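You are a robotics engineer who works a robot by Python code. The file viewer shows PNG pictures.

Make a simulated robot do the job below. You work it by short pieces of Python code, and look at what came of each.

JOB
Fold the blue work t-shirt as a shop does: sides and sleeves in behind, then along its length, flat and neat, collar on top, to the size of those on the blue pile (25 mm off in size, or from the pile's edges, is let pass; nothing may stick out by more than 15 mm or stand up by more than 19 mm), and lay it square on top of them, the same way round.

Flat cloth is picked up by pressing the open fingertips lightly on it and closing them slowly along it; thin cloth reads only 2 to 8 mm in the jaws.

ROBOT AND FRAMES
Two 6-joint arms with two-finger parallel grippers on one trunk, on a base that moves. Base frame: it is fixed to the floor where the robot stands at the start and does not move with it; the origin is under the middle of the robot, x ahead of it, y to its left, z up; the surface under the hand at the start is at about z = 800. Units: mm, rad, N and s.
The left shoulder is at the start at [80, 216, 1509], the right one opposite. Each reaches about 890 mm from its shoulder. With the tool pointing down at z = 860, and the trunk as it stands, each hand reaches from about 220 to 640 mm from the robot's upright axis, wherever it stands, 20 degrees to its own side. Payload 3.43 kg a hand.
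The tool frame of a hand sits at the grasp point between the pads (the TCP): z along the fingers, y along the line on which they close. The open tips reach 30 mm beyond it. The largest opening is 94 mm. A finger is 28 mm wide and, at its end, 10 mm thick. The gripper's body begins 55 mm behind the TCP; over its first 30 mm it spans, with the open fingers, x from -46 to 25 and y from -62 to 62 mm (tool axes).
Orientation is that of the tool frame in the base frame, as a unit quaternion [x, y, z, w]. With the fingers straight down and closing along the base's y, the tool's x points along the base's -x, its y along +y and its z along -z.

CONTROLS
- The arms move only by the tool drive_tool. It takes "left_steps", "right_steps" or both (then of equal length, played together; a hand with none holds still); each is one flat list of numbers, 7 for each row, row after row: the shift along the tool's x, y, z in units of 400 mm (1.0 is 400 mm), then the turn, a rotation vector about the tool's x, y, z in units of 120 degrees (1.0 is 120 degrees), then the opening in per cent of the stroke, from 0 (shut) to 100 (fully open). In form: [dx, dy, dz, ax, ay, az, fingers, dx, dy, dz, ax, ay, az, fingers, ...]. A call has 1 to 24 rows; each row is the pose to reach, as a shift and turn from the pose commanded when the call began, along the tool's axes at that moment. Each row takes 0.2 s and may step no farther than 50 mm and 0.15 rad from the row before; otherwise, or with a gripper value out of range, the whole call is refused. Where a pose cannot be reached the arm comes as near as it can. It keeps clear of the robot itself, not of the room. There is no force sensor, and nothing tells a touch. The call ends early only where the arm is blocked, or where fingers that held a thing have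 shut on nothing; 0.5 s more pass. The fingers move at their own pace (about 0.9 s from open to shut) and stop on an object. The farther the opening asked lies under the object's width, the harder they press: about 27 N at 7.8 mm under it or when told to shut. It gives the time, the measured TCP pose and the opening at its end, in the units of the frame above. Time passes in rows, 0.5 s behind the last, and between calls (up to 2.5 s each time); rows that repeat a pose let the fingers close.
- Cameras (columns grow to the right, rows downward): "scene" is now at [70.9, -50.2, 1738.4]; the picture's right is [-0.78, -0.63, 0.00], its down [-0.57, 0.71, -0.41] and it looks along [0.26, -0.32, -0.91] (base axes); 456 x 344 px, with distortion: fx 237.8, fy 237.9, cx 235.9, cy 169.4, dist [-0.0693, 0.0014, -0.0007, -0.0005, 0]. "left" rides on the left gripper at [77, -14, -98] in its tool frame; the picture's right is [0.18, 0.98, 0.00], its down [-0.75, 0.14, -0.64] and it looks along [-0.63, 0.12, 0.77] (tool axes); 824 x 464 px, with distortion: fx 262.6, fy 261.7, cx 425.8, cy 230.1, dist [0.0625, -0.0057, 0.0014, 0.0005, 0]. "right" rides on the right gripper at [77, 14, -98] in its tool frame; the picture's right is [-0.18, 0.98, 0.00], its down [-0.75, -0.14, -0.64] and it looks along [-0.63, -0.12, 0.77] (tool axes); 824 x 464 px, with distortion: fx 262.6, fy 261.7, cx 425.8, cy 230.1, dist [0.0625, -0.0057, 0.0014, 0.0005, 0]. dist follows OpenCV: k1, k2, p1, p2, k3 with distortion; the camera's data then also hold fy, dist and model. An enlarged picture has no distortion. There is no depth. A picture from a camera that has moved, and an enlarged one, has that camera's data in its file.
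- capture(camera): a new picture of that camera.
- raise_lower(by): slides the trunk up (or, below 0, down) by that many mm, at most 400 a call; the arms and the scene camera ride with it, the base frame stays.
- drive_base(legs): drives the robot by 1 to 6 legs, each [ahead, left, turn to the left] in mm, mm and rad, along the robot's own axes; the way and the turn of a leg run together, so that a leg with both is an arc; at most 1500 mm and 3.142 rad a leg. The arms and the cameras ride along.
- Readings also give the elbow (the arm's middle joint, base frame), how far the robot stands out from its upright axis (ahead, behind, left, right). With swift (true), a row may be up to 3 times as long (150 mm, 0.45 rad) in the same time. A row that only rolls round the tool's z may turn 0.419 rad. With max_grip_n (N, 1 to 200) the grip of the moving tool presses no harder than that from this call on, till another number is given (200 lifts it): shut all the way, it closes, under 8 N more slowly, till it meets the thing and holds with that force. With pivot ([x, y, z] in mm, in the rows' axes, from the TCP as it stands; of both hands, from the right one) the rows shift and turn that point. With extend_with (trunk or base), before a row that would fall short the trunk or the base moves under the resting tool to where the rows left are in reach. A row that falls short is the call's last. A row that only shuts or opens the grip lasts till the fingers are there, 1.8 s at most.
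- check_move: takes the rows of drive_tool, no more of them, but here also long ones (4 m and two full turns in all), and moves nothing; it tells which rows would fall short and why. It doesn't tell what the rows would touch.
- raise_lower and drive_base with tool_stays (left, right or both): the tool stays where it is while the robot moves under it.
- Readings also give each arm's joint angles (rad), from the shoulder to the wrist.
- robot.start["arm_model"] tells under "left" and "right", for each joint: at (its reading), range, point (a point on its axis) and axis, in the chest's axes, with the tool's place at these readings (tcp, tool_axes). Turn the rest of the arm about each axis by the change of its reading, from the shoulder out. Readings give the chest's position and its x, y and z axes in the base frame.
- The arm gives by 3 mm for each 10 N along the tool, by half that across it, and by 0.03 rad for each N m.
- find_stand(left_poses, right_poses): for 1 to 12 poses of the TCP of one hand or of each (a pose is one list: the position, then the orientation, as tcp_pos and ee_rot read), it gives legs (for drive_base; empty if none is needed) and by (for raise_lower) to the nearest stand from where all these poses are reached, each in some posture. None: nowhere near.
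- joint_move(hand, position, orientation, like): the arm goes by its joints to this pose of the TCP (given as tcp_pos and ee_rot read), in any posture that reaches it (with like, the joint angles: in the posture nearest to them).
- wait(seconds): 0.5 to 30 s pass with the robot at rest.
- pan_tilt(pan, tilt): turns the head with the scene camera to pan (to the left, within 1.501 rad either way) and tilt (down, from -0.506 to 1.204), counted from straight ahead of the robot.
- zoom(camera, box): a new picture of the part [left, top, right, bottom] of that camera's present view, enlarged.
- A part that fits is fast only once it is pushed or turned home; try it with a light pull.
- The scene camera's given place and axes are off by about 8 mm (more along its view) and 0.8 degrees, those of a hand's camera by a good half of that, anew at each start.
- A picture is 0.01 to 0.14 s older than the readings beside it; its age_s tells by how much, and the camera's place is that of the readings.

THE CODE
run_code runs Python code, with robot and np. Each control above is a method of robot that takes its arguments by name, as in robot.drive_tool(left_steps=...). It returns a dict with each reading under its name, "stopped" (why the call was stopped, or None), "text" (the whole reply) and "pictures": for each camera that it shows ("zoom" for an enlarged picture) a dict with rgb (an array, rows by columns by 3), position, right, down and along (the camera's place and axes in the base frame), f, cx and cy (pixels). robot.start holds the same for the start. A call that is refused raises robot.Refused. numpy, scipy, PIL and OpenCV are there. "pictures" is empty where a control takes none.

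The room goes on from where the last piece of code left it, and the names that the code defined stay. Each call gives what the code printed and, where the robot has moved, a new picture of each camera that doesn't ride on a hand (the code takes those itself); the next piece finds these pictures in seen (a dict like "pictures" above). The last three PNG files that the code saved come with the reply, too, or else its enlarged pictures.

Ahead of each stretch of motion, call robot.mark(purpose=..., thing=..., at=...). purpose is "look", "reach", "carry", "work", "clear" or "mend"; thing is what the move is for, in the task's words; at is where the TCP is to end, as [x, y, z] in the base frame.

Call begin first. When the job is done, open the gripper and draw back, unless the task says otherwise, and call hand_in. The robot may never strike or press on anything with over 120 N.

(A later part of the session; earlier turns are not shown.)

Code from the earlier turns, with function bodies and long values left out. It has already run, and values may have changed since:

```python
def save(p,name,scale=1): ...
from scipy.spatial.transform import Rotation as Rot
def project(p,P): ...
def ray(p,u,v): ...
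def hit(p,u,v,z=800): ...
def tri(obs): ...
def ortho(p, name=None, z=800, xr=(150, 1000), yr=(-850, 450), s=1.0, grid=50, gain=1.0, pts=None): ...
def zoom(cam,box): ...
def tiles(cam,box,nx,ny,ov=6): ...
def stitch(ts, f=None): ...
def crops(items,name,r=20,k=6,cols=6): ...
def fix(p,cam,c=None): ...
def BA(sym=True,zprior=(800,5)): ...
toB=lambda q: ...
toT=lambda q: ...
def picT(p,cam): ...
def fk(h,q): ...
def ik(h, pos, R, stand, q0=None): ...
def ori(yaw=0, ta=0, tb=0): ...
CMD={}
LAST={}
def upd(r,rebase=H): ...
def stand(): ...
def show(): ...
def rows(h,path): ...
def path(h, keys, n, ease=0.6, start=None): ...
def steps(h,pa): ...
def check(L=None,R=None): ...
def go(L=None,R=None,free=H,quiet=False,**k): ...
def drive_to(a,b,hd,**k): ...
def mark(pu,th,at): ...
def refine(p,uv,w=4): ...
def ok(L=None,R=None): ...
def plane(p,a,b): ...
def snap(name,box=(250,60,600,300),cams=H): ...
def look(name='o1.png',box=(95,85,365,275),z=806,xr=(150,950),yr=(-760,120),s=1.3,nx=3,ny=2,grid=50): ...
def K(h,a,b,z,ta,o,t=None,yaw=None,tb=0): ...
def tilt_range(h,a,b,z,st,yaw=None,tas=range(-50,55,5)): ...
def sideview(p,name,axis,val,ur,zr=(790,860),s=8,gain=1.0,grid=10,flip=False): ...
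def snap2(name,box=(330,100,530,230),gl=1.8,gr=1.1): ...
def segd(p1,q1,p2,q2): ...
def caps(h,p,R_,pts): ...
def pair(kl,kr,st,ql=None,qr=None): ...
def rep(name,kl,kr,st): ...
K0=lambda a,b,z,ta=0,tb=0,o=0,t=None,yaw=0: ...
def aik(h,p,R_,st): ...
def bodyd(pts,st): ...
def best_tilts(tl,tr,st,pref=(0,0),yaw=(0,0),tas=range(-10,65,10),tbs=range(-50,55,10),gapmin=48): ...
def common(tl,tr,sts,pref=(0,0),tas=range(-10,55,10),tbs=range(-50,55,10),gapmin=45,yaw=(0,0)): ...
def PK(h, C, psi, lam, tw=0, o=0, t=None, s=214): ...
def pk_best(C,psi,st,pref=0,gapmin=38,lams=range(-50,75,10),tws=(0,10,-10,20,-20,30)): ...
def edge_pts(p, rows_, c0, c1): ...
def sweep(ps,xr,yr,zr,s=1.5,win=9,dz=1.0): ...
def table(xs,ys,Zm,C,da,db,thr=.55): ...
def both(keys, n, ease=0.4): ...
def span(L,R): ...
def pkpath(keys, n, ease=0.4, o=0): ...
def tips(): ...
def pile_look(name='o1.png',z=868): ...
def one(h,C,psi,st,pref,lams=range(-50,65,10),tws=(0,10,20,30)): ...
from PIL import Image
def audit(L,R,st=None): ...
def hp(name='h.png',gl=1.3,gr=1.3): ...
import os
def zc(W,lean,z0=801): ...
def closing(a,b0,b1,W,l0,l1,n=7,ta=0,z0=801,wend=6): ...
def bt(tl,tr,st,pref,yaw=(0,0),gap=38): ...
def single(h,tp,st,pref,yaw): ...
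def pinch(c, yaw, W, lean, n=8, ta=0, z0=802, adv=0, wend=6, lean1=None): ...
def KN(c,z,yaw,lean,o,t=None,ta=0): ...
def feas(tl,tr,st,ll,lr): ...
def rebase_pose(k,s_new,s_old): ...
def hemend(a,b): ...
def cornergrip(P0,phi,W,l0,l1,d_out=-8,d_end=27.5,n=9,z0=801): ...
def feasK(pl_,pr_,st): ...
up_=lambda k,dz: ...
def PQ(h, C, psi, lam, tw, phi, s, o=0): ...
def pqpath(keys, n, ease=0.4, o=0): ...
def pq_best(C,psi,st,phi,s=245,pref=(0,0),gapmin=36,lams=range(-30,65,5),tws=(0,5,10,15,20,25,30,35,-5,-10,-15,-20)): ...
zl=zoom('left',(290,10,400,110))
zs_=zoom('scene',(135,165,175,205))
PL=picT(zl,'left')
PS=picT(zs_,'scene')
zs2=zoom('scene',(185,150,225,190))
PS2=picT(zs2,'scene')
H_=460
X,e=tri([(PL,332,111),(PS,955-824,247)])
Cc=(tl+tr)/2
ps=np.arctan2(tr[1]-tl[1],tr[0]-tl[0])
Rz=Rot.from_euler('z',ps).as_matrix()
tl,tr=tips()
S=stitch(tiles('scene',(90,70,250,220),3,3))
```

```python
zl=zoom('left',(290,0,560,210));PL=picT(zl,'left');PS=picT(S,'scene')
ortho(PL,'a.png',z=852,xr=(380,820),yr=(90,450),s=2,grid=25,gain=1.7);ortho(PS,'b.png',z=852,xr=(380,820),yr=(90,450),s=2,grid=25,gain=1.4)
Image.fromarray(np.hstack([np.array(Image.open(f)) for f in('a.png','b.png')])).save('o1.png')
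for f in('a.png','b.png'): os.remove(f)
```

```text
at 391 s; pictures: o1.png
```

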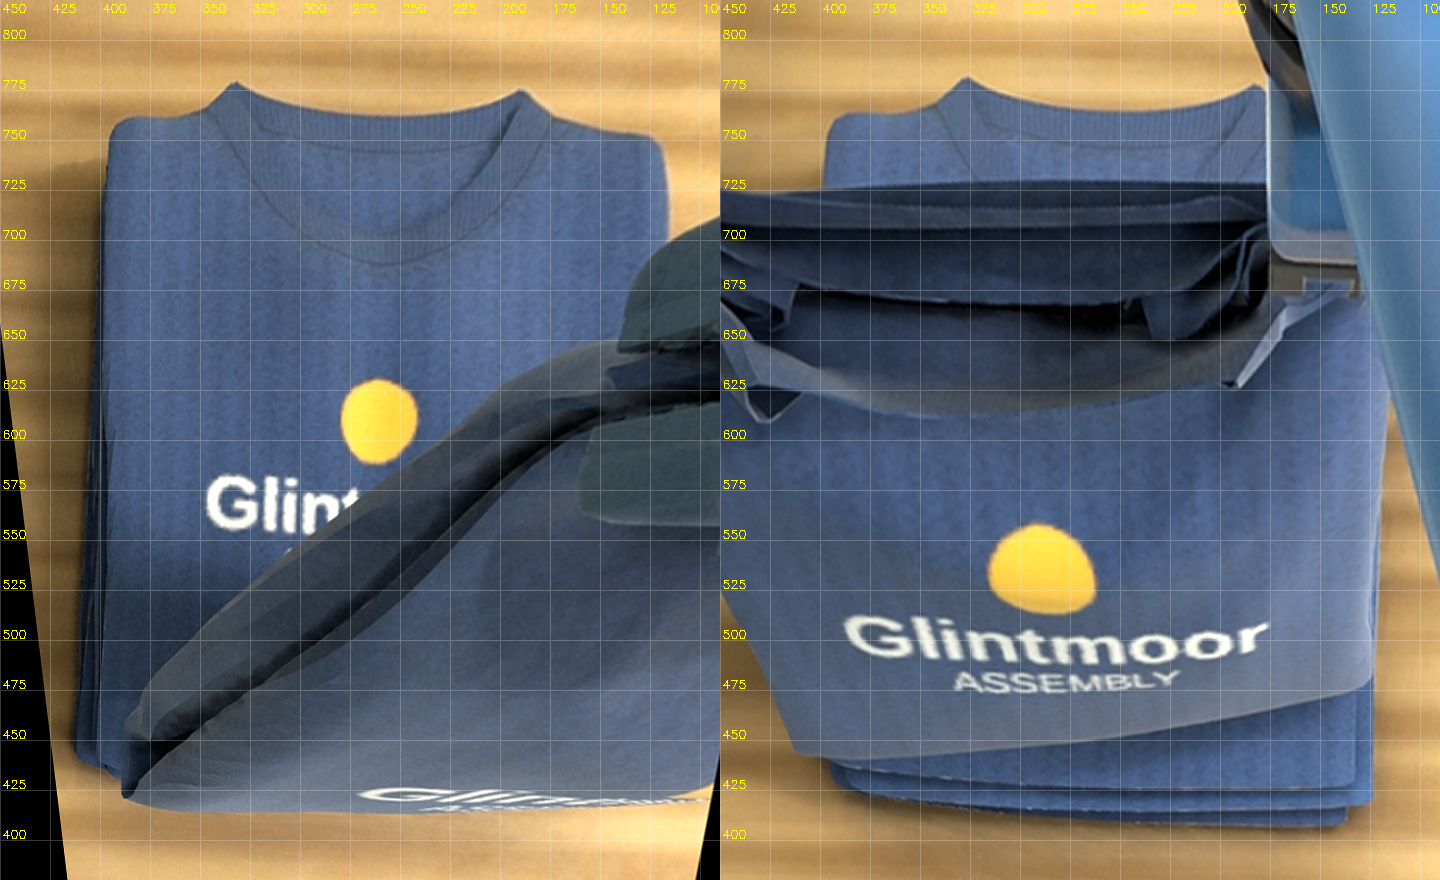

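```python
print({k:v for k,v in LAST.items() if 'stand' in k or 'elbow' in k or 'out' in k})
def fq(C,psi,st,lamL,twL,lamR,twR,phi,s=246):
    return feasK(PQ('left',C,psi,lamL,twL,phi,s),PQ('right',C,psi,lamR,twR,phi,s),st)
st=stand()
for C,l in [((410,259,1147),(27,5,22,5)),((470,259,1127),(24,4,22,5)),((530,259,1092),(22,3,22,5))]: print(C,fq(C,-91.5,st,*l,0))
for hdg in (0,5):
    print('heading',hdg)
    for ch in (1507,1450):
        print(' ',ch,[fq((530,259,1092),-91.5,(a_,135,np.radians(hdg),ch),26,3,24,5,0) for a_ in (0,50,100)])
    for ch in (1507,1420,1350):
        s2=(102,138,np.radians(hdg),ch)
        print(' ',ch,[pq_best(C,-91.5,s2,ph,pref=(pf,4)) for C,ph,pf in(((592,259,1032),-6,-5),((660,259,962),-18,-10),((700,259,912),-28,-20),((728,259,880),-35,-25))])
```

```text
{'left_elbow': [129.0, 353.0, 1192.0], 'right_elbow': [96.0, -10.0, 1215.0], 'stands out': [620.0, 400.0, 360.0, 350.0]}
(410, 259, 1147) (0.18, 0.16, 99, 329)
(470, 259, 1127) (0.28, 0.31, 97, 364)
(530, 259, 1092) (0.46, 0.53, 94, 398)
heading 0
  1507 [(0.26, 0.26, 94, 271), (0.24, 0.22, 94, 244), (0.19, 0.18, 94, 219)]
  1450 [(0.08, 0.1, 94, 294), (0.04, 0.04, 94, 267), (0.02, -0.01, 94, 240)]
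  1507 [((5, 0), (0, 5), 87), ((-10, 5), (-10, 5), 104), ((-10, 5), (-5, 5), 112), ((0, 5), (5, 10), 132)]
  1420 [((25, 5), (15, 15), 125), ((5, 5), (-5, 5), 108), ((-20, 5), (-15, 5), 112), ((-10, 5), (-10, 15), 145)]
  1350 [((35, 5), (25, 20), 138), ((20, 5), (10, 10), 119), ((5, 5), (-20, 5), 129), ((-20, 0), (-15, 5), 108)]
heading 5
  1507 [(0.28, 0.24, 94, 275), (0.25, 0.2, 94, 250), (0.24, 0.17, 94, 228)]
  1450 [(0.1, 0.07, 94, 295), (0.06, 0.02, 94, 270), (0.02, -0.02, 94, 246)]
  1507 [((5, 5), (0, 10), 111), ((-10, 5), (-10, 5), 104), ((-5, 5), (-10, 5), 114), ((5, 5), (0, 10), 134)]
  1420 [((20, 0), (15, 15), 112), ((0, -5), (-5, 10), 93), ((-15, 5), (-20, 5), 114), ((-5, 5), (-10, 5), 123)]
  1350 [((35, 5), (30, 15), 124), ((20, 5), (10, 15), 131), ((-25, 0), (-25, -5), 79), ((-15, 5), (-20, 5), 123)]
at 391 s; pictures: none, as the robot has not moved
```

```python
tl,tr=tips();C0=(tl+tr)/2;psi0=np.degrees(np.arctan2(tr[1]-tl[1],tr[0]-tl[0]));print(C0,psi0)
keys=[(0,C0[0],C0[1],C0[2],psi0,25,5,20,5,0,246),(.3,411,258,1149,-91.5,26,5,21,5,0,246),(.62,468,258,1128,-91.5,26,4,23,5,0,246),(1,530,257.5,1092,-91.5,26,3,24,5,0,246)]
L,R=pqpath(keys,14,ease=.4)
g_=ok(L,R)
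mark('carry','folded blue work t-shirt: lay it on the blue pile',(725,258,910))
if g_:
    go(L,R,free=())
    S=stitch(tiles('scene',(100,70,240,210),3,3));PS=picT(S,'scene');ortho(PS,'o1.png',z=862,xr=(370,700),yr=(90,450),s=2.6,grid=25,gain=1.4)
    pl,pr=hp(gl=1.5,gr=1.6)
```

```text
[ 420.31483257  257.02559862 1175.2585402 ] -90.94831077510527
[('left', 23.1, 0.011), ('right', 22.9, 0.013)] every row is in reach
left meas [ 519.6  380.4 1119.3] cmd [ 520.1  382.4 1118.9] rot err [0.002 0.001 0.003] zax [ 0.44 -0.06 -0.9 ] open 6.1 q [0.072, 0.581, 0.0, 1.356, 0.098, -1.492, -1.679]
right meas [ 514.4  130.6 1119.4] cmd [ 514.6  132.2 1119.3] rot err [0.006 0.003 0.003] zax [ 0.4   0.08 -0.91] open 4.6 q [-0.342, 0.67, 0.0, 1.206, -0.063, -1.456, 1.927]
stand [-184.032  129.622    0.015 1506.9  ] t 394.5 stopped None
at 400 s; pictures: scene, o1.png, h.png
```

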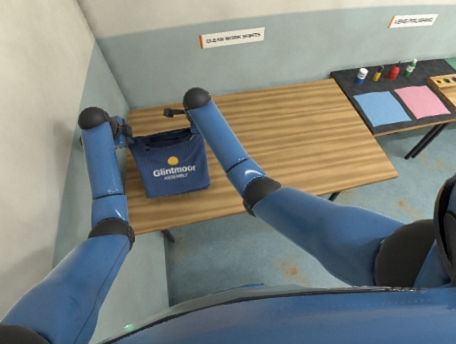

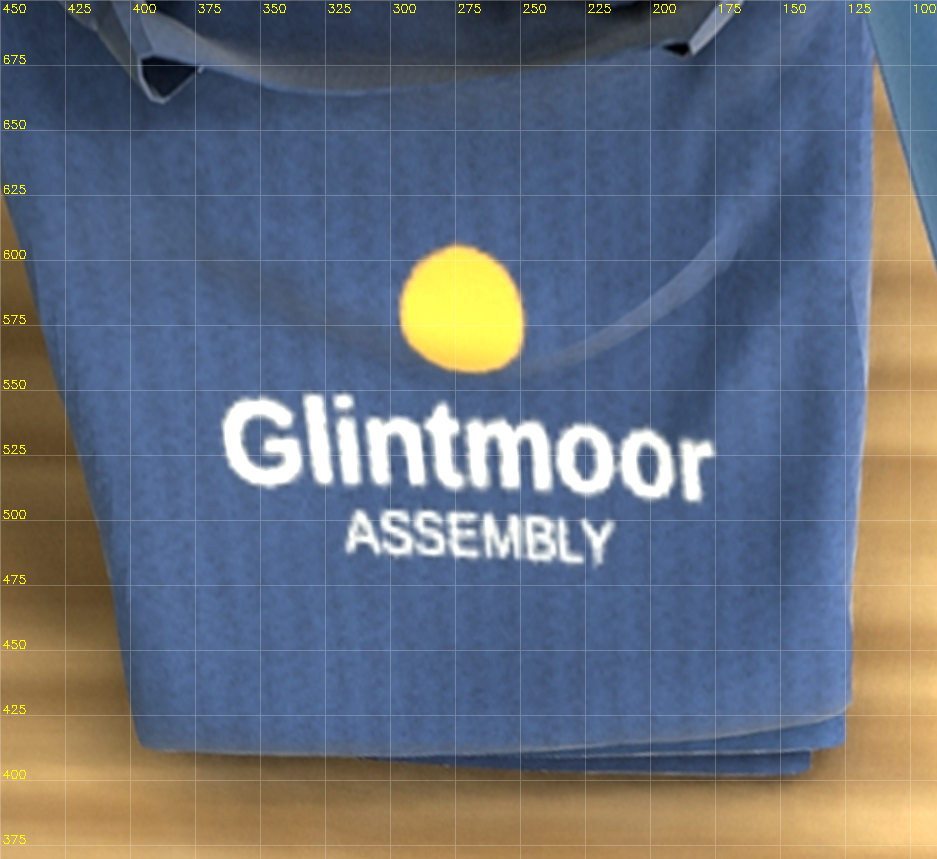

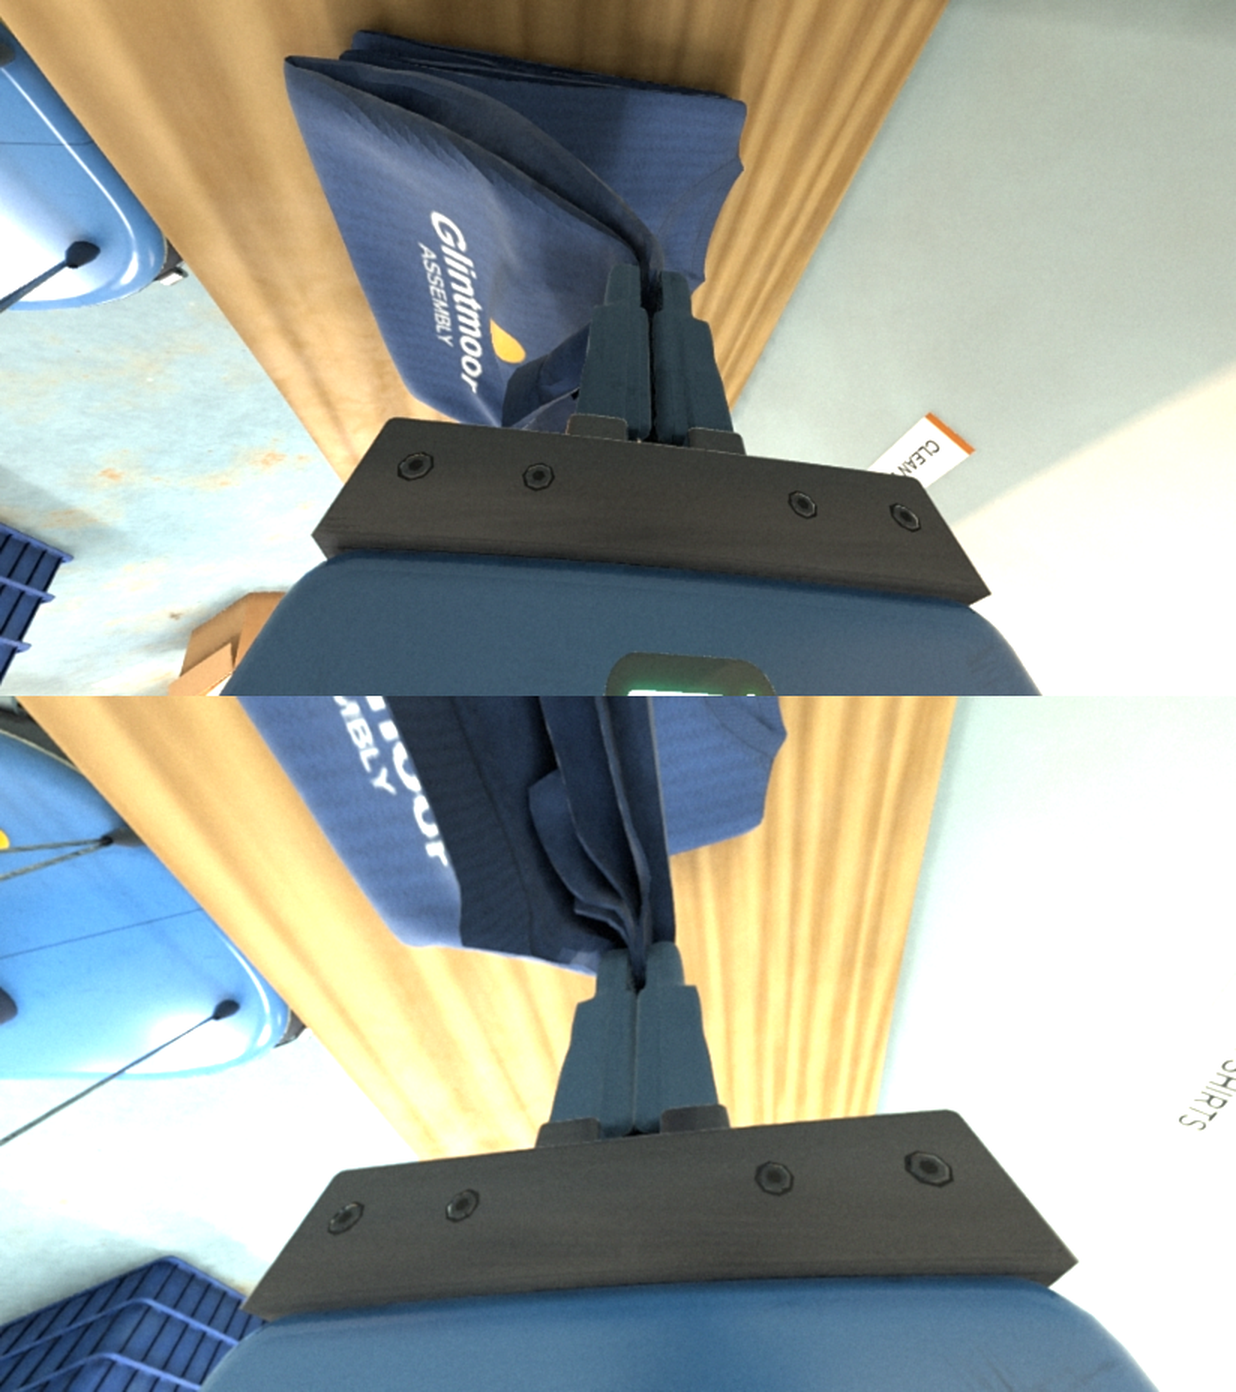

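```python
drive_to(100,132,0.008,tool_stays='both');tl,tr=tips();print(tl,tr)
C0=(tl+tr)/2;psi0=np.degrees(np.arctan2(tr[1]-tl[1],tr[0]-tl[0]))
keys=[(0,C0[0],C0[1],C0[2],psi0,26,3,24,5,0,246),(.35,596,257,1032,-91.7,10,4,8,5,-8,246),(.7,662,256,963,-92,-5,5,-5,5,-20,246),(1,702,255.5,912,-92,-7,5,-4,6,-30,246)]
L,R=pqpath(keys,14,ease=.4)
g_=ok(L,R);print(min(x[0] for x in audit(L,R) if x[0] is not None),min(x[1] for x in audit(L,R) if x[1] is not None))
```

```text
left meas [ 519.   380.6 1119.1] cmd [ 519.   380.6 1119.1] rot err [0. 0. 0.] zax [ 0.43 -0.06 -0.9 ] open 6.1 q [0.168, -0.157, 0.0, 2.368, 0.143, -1.775, -1.73]
right meas [ 513.3  131.6 1119.6] cmd [ 513.3  131.6 1119.6] rot err [0. 0. 0.] zax [ 0.41  0.08 -0.91] open 4.6 q [-0.661, 0.016, 0.0, 2.201, -0.197, -1.827, 2.166]
stand [  99.098  132.348    0.008 1506.8  ] t 406.2 stopped None
[ 531.99237849  378.65363325 1092.14342826] [ 525.42832031  134.05760711 1092.28476531]
[('left', 30.0, 0.111), ('right', 29.5, 0.108)] every row is in reach
0.13 0.13
at 406 s; pictures: scene
```

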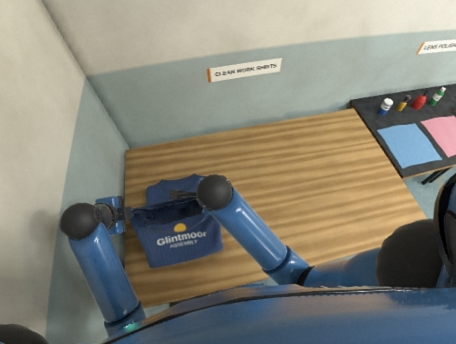

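```python
if g_:
    go(L,R,free=())
    S=stitch(tiles('scene',(110,140,250,285),3,3));PS=picT(S,'scene');ortho(PS,'o1.png',z=872,xr=(380,830),yr=(90,450),s=2.4,grid=25,gain=1.4)
    pl,pr=hp(gl=1.5,gr=1.5)
```

```text
left meas [709.7 380.8 942.3] cmd [710.  380.9 941.7] rot err [-0.003 -0.    -0.006] zax [-0.12 -0.08 -0.99] open 6.1 q [0.08, 0.689, 0.0, 0.661, 0.073, -1.484, -1.182]
right meas [699.  129.4 942. ] cmd [699.7 129.4 941.8] rot err [ 0.001 -0.004  0.   ] zax [-0.06  0.11 -0.99] open 4.6 q [-0.335, 0.712, 0.0, 0.621, 0.126, -1.356, 2.447]
stand [  98.604  132.27     0.008 1506.8  ] t 409.7 stopped None
at 418 s; pictures: scene, o1.png, h.png
```

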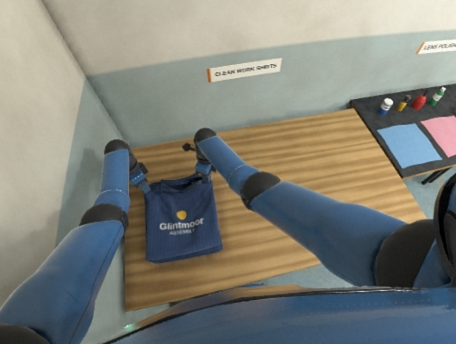

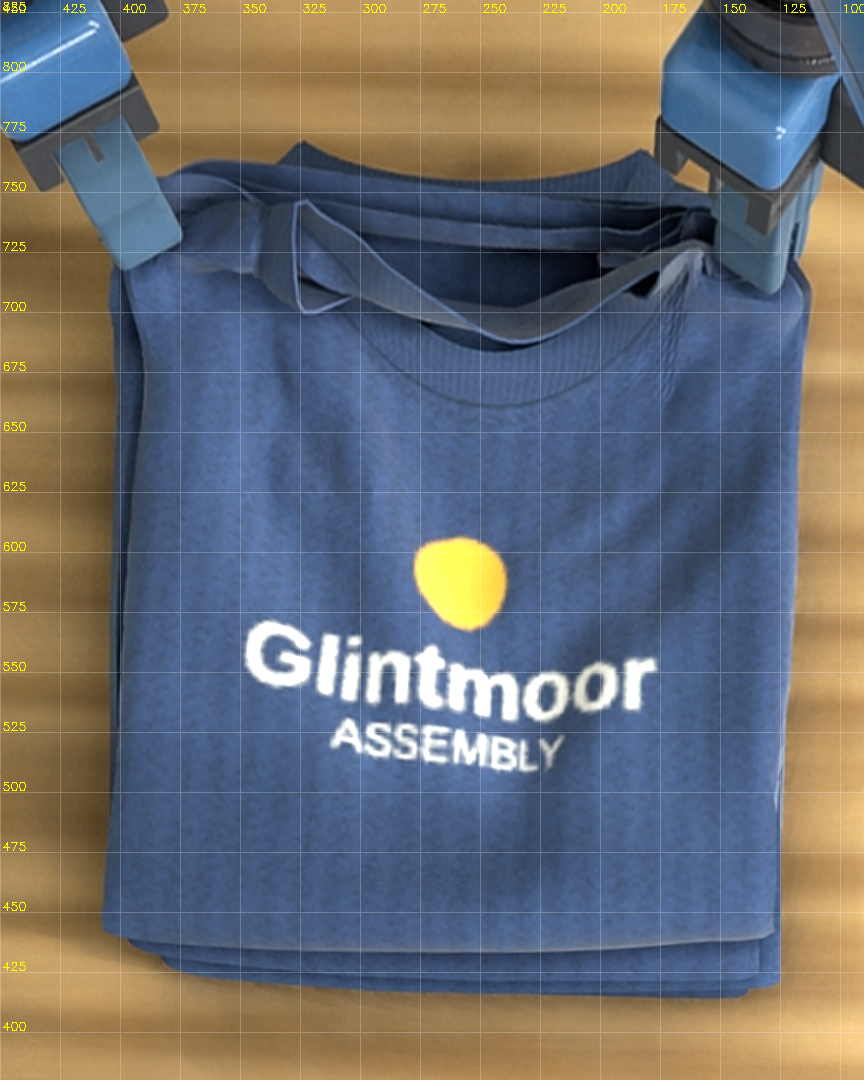

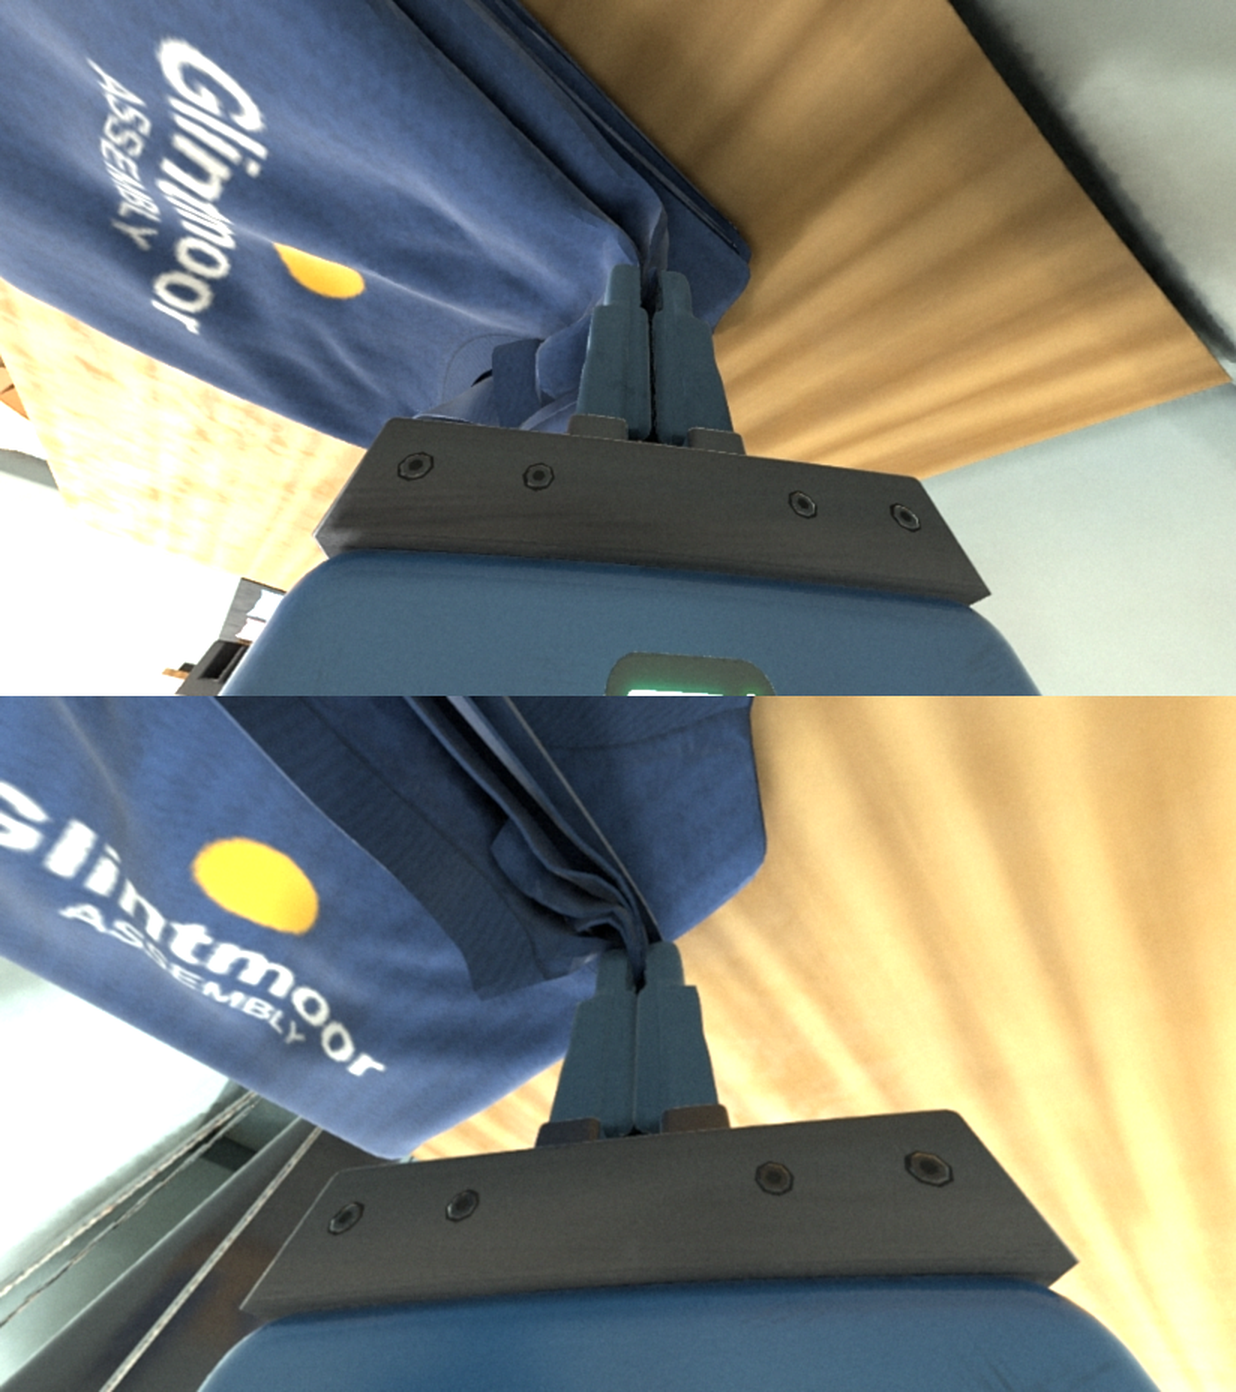

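```python
st=stand()
for ch in (1420,1380,1350,1320):
    s2=st.copy();s2[3]=ch
    print(ch,'now',feasK(CMD['left'],CMD['right'],s2),'end',[fq((717,257,880),-92,s2,l,5,l+3,8,-35) for l in (-10,-16,-22,-28)])
```

```text
1420 now (0.2, 0.31, 118, 396) end [(0.2, 0.19, 128, 427), (False, False), (False, False), (False, False)]
1380 now (0.08, 0.19, 118, 398) end [(0.21, 0.33, 128, 420), (0.13, 0.14, 128, 446), (False, False), (False, False)]
1350 now (-0.01, 0.11, 118, 402) end [(0.11, 0.24, 128, 420), (0.12, 0.24, 128, 441), (False, True), (False, False)]
1320 now (-0.08, 0.03, 118, 407) end [(0.03, 0.15, 128, 421), (0.02, 0.14, 128, 440), (0.07, 0.13, 128, 462), (False, False)]
at 418 s; pictures: none, as the robot has not moved
```

```python
r=robot.raise_lower(by=-132,tool_stays='both');upd(r);show()
tl,tr=tips();C0=(tl+tr)/2;psi0=np.degrees(np.arctan2(tr[1]-tl[1],tr[0]-tl[0]));print(C0,psi0,np.linalg.norm(tr-tl))
keys=[(0,C0[0],C0[1],C0[2],psi0,-7,5,-4,6,-30,246),(1,717,256.5,880,-92,-16,5,-14,8,-36,250)]
L,R=pqpath(keys,7,ease=.7)
g_=ok(L,R)
if g_:
    go(L,R,free=())
    S=stitch(tiles('scene',(100,140,260,290),3,3));PS=picT(S,'scene');ortho(PS,'o1.png',z=875,xr=(380,830),yr=(90,450),s=2.4,grid=25,gain=1.4)
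    pl,pr=hp(gl=1.5,gr=1.5)
```

```text
left meas [709.7 381.  942.7] cmd [709.7 381.  942.7] rot err [0. 0. 0.] zax [-0.12 -0.08 -0.99] open 6.1 q [0.08, 0.63, 0.0, 1.18, 0.079, -1.939, -1.148]
right meas [699.1 129.8 943.1] cmd [699.1 129.8 943.1] rot err [0. 0. 0.] zax [-0.06  0.11 -0.99] open 4.6 q [-0.335, 0.646, 0.0, 1.157, 0.126, -1.822, 2.505]
stand [  98.292  132.322    0.008 1377.4  ] t 423.2 stopped None
[701.64423197 255.70755236 913.18123563] -92.06230270967117 245.66214974029012
[('left', 9.5, 0.047), ('right', 9.6, 0.052)] every row is in reach
left meas [729.1 383.5 909.7] cmd [729.7 383.7 908.7] rot err [-0.007  0.002  0.003] zax [-0.28 -0.09 -0.96] open 6.3 q [0.077, 0.866, 0.0, 0.616, 0.061, -1.773, -1.045]
right meas [719.3 127.3 909. ] cmd [719.7 127.2 908.8] rot err [ 0.002  0.006 -0.007] zax [-0.24  0.15 -0.96] open 4.6 q [-0.286, 0.885, 0.0, 0.579, 0.216, -1.651, 2.55]
stand [  97.632  132.015    0.008 1377.5  ] t 425.8 stopped None
at 434 s; pictures: scene, o1.png, h.png
```

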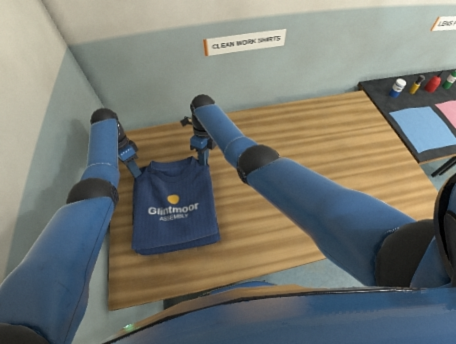

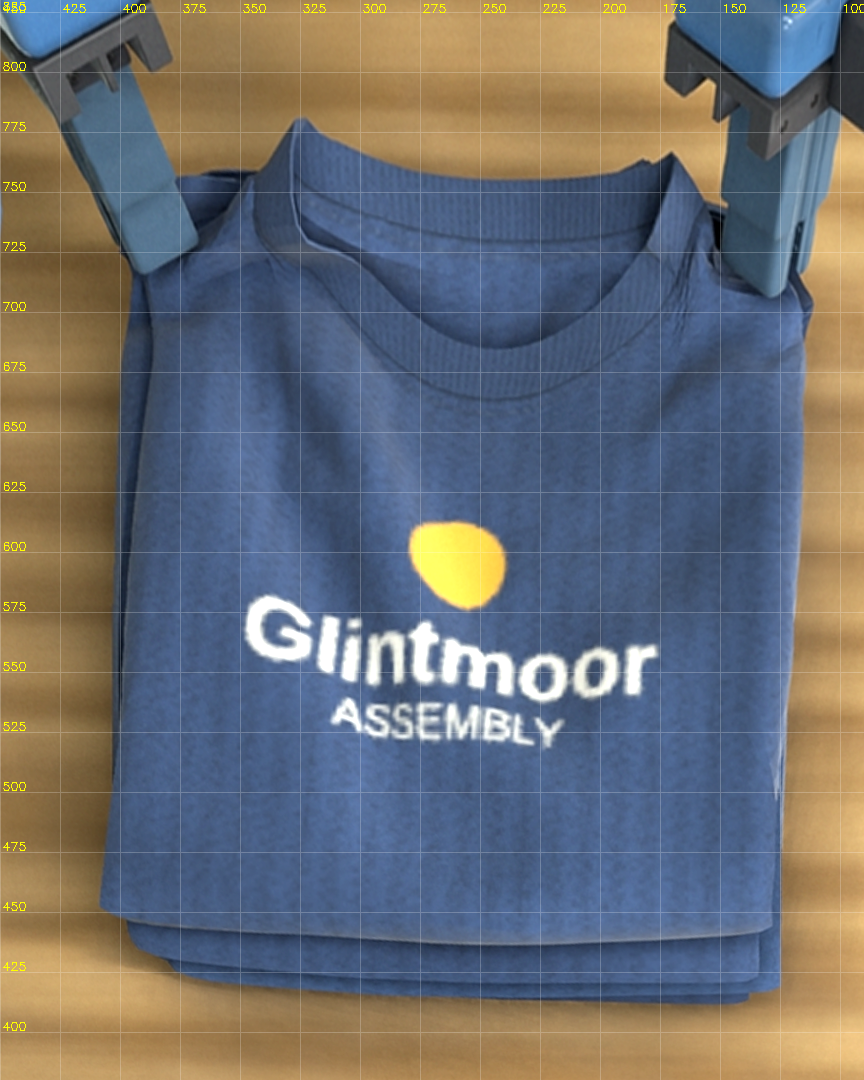

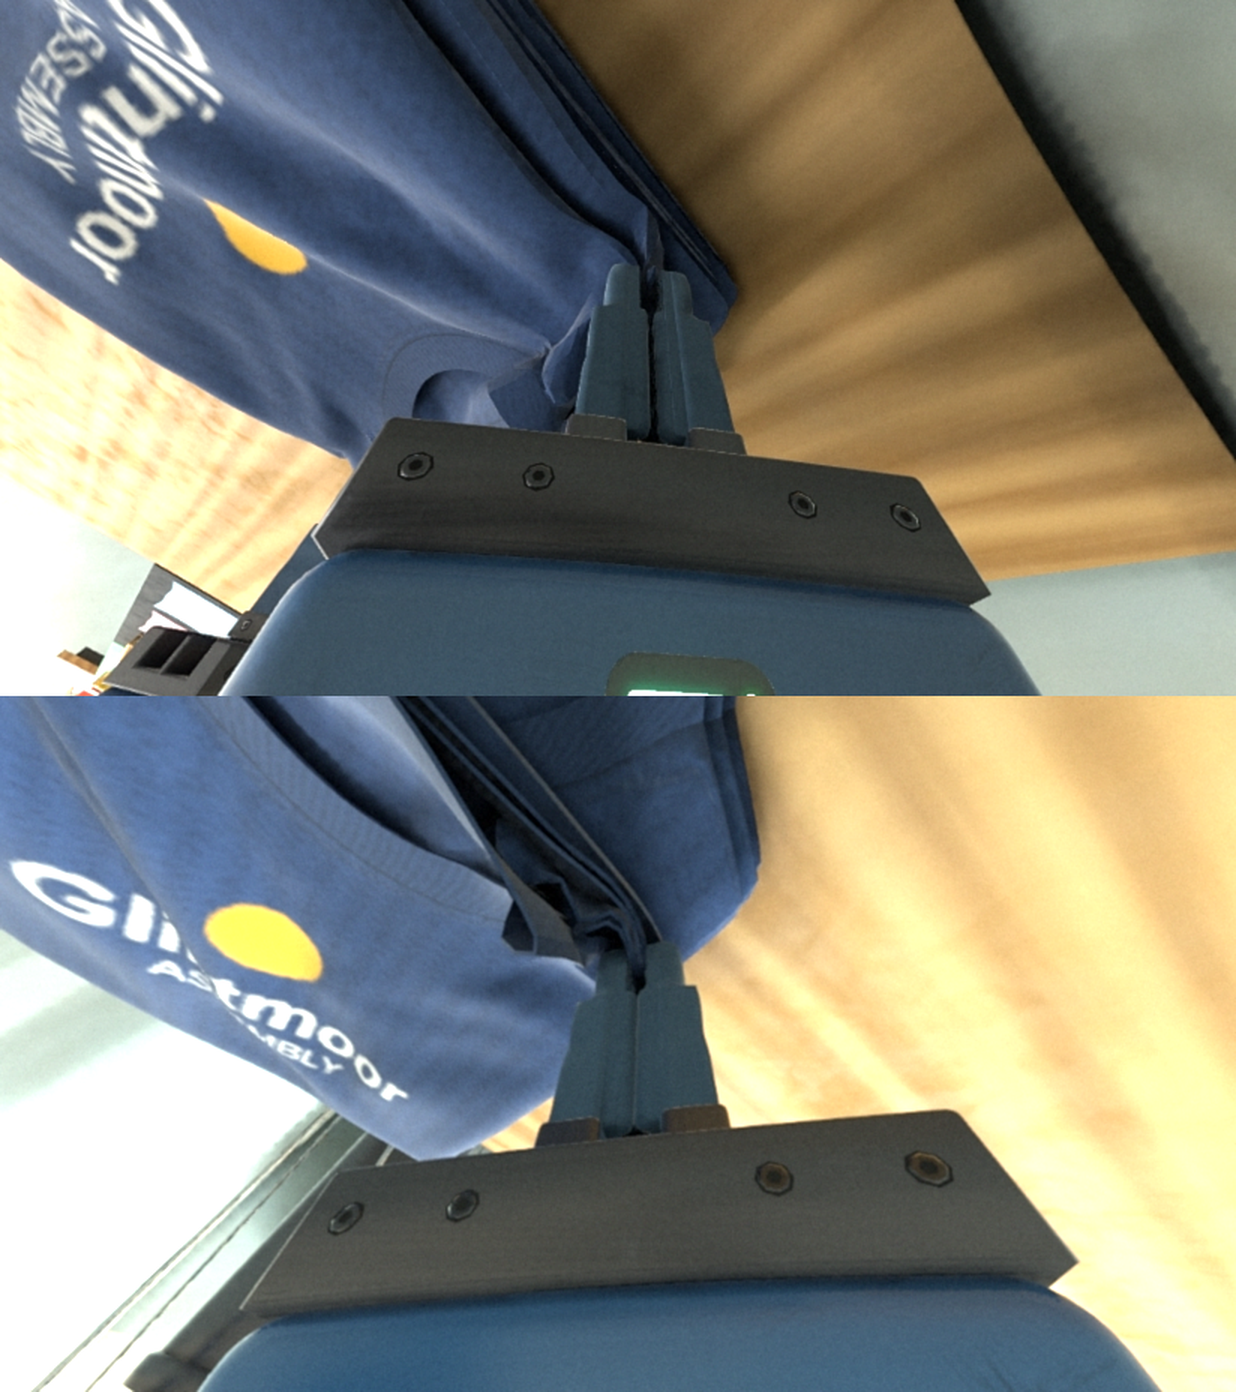

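```python
def rel(h):
    tw=5 if h=='left' else 8;l0=-16 if h=='left' else -14
    ks=[((724,256.5,882),l0+3,260,26,.3),((750,256,886),-4,266,28,.62),((756,256,905),0,266,28,.78),((735,256,950),8,262,24,1)]
    return [PQ(h,C,-92,l,tw,-36,s,o)+(t,) for C,l,s,o,t in ks]
L=path('left',rel('left'),16,ease=.2);R=path('right',rel('right'),16,ease=.2)
g_=ok(L,R);print([round(x[2]) for x in L])
mark('clear','folded blue work t-shirt: let go, wiping the shoulder corners outward',(731,256,980))
if g_:
    go(L,R)
    S=stitch(tiles('scene',(100,140,260,290),3,3));PS=picT(S,'scene');ortho(PS,'o1.png',z=875,xr=(380,830),yr=(90,450),s=2.4,grid=25,gain=1.4)
    pl,pr=hp(gl=1.5,gr=1.5)
```

```text
[('left', 15.3, 0.038), ('right', 15.2, 0.038)] every row is in reach
[4, 9, 14, 19, 25, 26, 27, 27, 28, 28, 28, 28, 27, 26, 25, 24]
left meas [735.3 389.7 979.2] cmd [735.5 389.7 979.6] rot err [-0.     0.002  0.009] zax [ 0.13 -0.09 -0.99] open 24.6 q [0.103, 0.572, 0.0, 1.396, 0.11, -1.841, -1.051]
right meas [726.  120.2 977.8] cmd [726.2 121.1 979.4] rot err [-0.001  0.002 -0.008] zax [ 0.14  0.13 -0.98] open 24.4 q [-0.319, 0.604, 0.0, 1.332, 0.08, -1.758, 2.581]
stand [  98.407  132.239    0.008 1377.5  ] t 437.3 stopped None
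at 437 s; pictures: scene, o1.png, h.png
```

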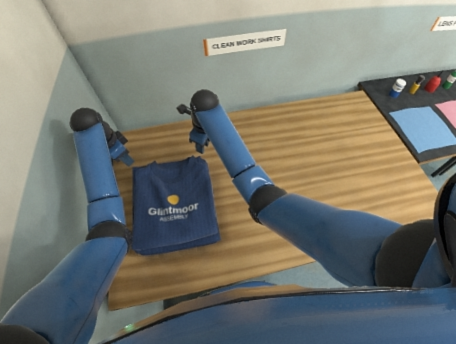

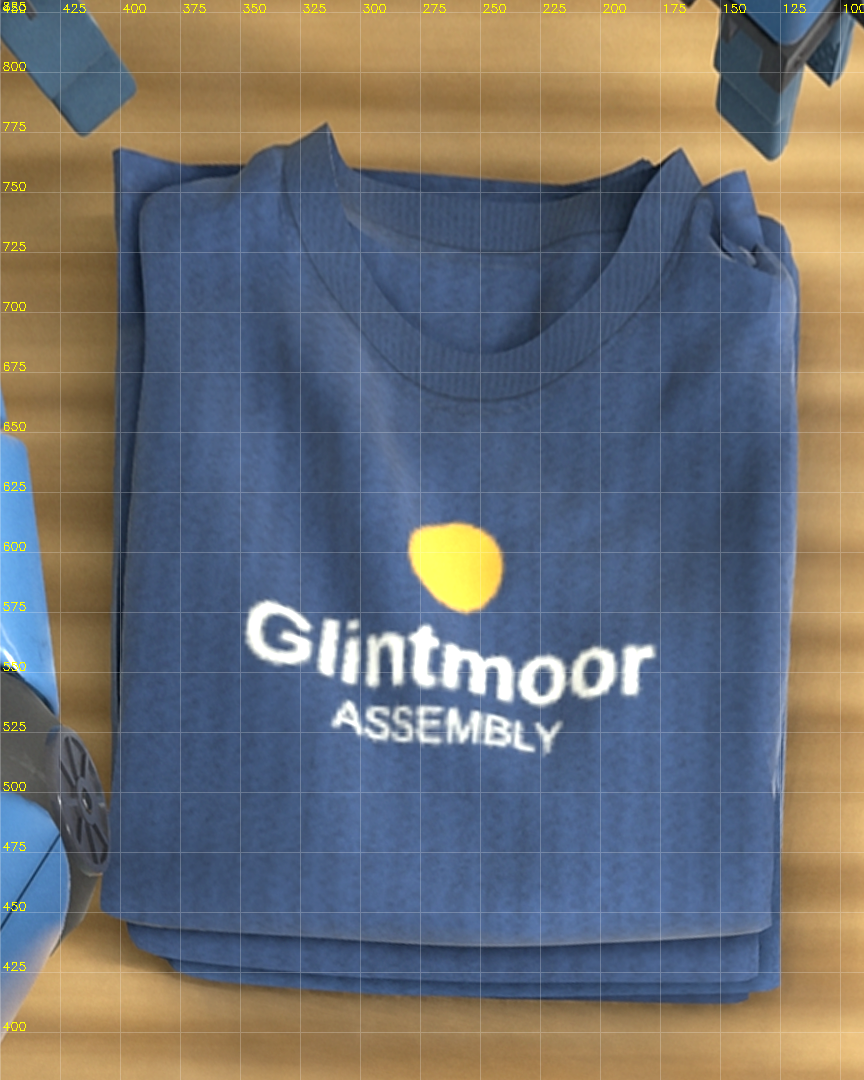

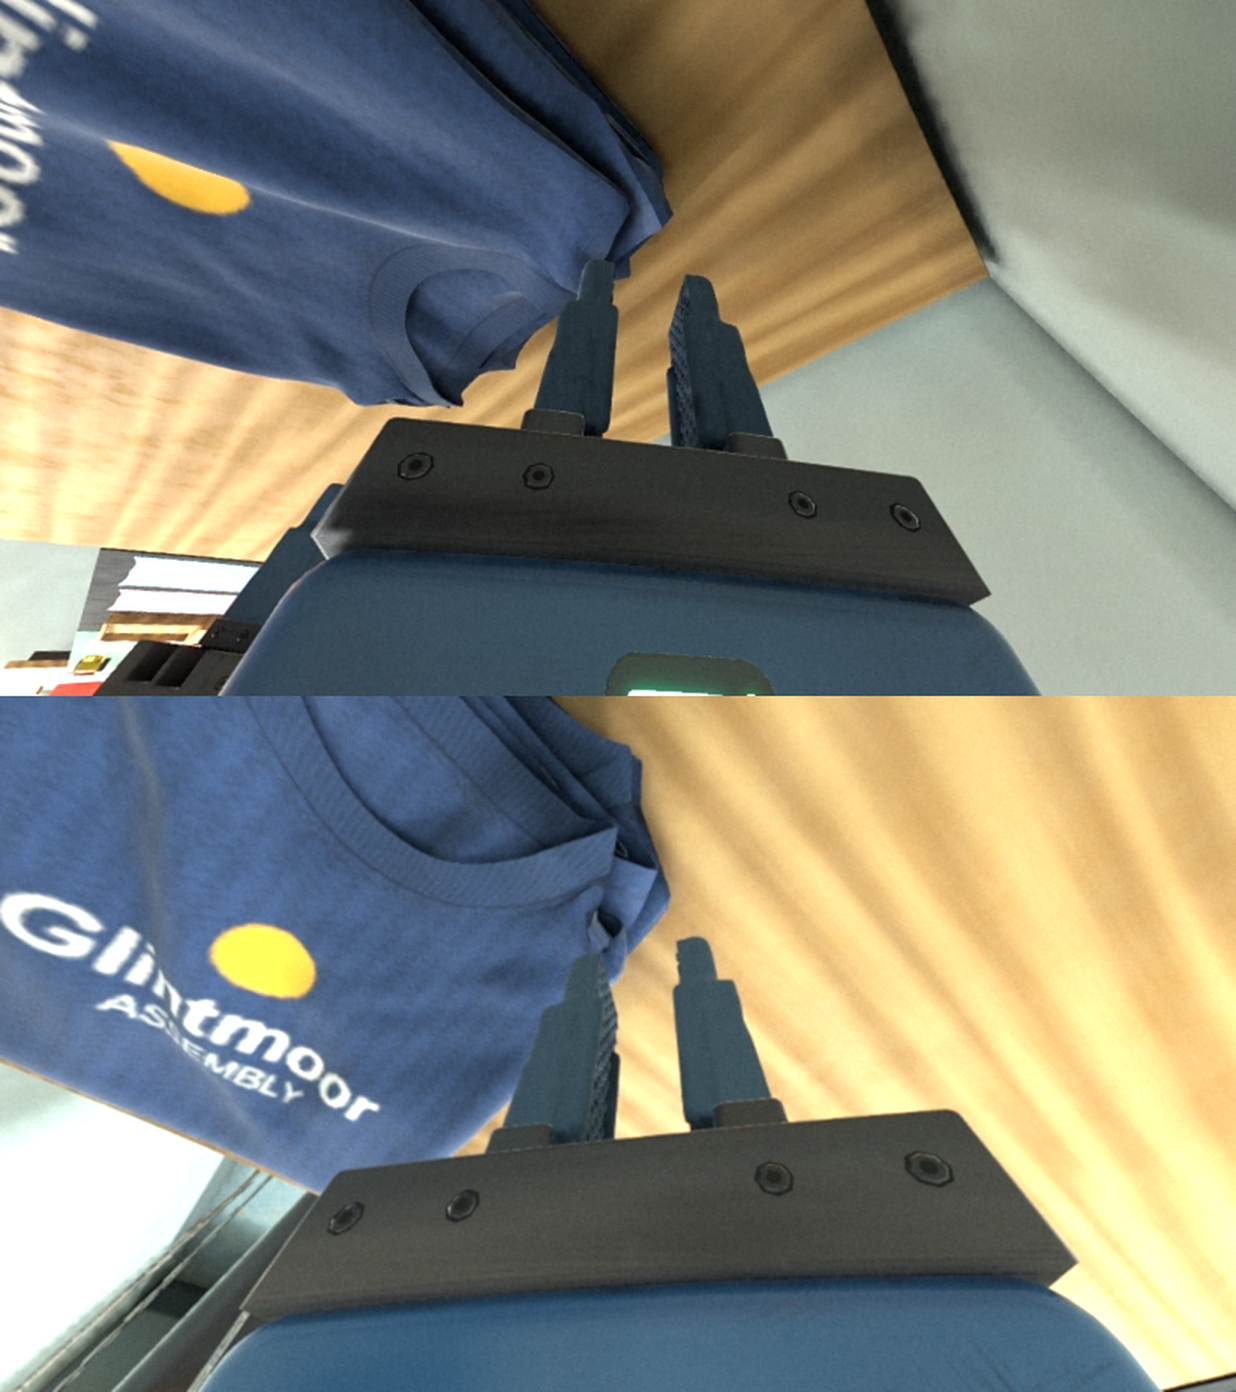

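```python
SL=stitch(tiles('left',(0,0,480,290),3,2));SR=stitch(tiles('right',(0,0,480,350),3,3))
PL=picT(SL,'left');PR=picT(SR,'right')
S=stitch(tiles('scene',(125,148,228,260),3,3));PS=picT(S,'scene')
print(PL['position'],PR['position'],PS['position'],SL['rgb'].shape,SR['rgb'].shape,S['rgb'].shape)
Image.fromarray(np.clip(SL['rgb']*1.9,0,255).astype(np.uint8)).save('l.png');Image.fromarray(np.clip(SR['rgb']*1.5,0,255).astype(np.uint8)).save('r.png')
xs,ys,Z1,C1=sweep([PL,PS],(430,790),(110,415),(845,925),s=1.0,win=11)
xs,ys,Z2,C2=sweep([PR,PS],(430,790),(110,415),(845,925),s=1.0,win=11)
Zm=np.where(C1>C2,Z1,Z2);Cm=np.maximum(C1,C2)
table(xs,ys,Zm,Cm,15,15,.45)
```

```text
[ 665.24678156  456.54291504 1067.32742467] [ 766.33861658  154.81279131 1087.91318942] [ 203.30974727  118.20419197 1630.90858874] (845, 1525, 3) (1250, 1780, 3) (857, 927, 3)
       408   393   378   363   348   333   318   303   288   273   258   243   228   213   198   183   168   153   138   123
 783     .     .   853   880   865   869   868     .     .     .     .   860   869   847   846   888   886     .     .   919
 768     .     .     .   864     .     .     .     .   907   897   867     .   852   847     .     .   887   889   888     .
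 753     .     .     .     .     .     .     .     .     .   876   867     .     .     .   889     .     .   915   915   856
 738     .   887   893   893     .   895   895     .     .   883   875   875   875   878   888   893     .   915   914   876
 723   849   885   886     .     .     .     .     .     .   881   877   874     .     .   895   900   900     .     .   880
 708   849   885   885     .     .   859     .     .   871     .   869   869   870   888   890   893   900   889     .     .
 693   849   849   885   888   887     .     .   878     .   869   875   875   914   855   900   887     .     .     .     .
 678   851   852   916   890   860   887     .   879   854   855   855   875   856   879   880   886   888   890     .     .
 663     .   887     .   893   863   885   849     .     .   876   876   875   876   924   883   881   890   894   893     .
 648     .     .   889     .     .   884     .   886   884   870     .   876   876     .   883   914   915   892     .     .
 633     .     .     .     .   908   884   897   888   886     .     .     .     .   895   879   910   890   919   898   889
 618     .     .     .     .     .   876     .     .     .     .   882   882     .   887   881   907   912   893   896   891
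 603   855     .     .     .     .     .   885     .     .     .   882   883   884     .   865   884   922   910   898   892
 588   853   853     .     .     .   845     .     .   918   893     .   883   883     .     .   910   915   905   898   893
 573   851   851     .     .     .     .     .     .   922   895     .   883   890     .     .   924     .   912   908   894
 558   849     .     .     .   914     .   887     .   870     .   848   885   885   889   896   897   899   910   901   895
 543     .     .     .     .   913   902   902   884     .   894     .     .   885     .   896   900   900   904     .     .
 528     .     .     .     .     .     .   902     .     .     .     .     .   885   905   890   900   900     .     .     .
 513     .     .     .     .   900   863   865     .   891   867   868   868     .     .   845   882     .     .     .     .
 498   845     .     .     .     .     .     .     .     .     .     .     .     .     .   863   867     .     .     .     .
 483     .     .     .     .     .     .     .   849   846   845     .     .   866   846   847   854     .     .     .     .
 468     .     .     .     .     .   887   890     .     .     .     .     .     .   876   845     .   891     .     .     .
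 453     .     .     .     .     .     .     .     .     .     .     .     .     .   885     .     .     .     .     .     .
 438     .     .     .     .     .   889   889     .     .   848   886   886   886   887     .     .     .     .     .     .
at 437 s; pictures: l.png, r.png
```

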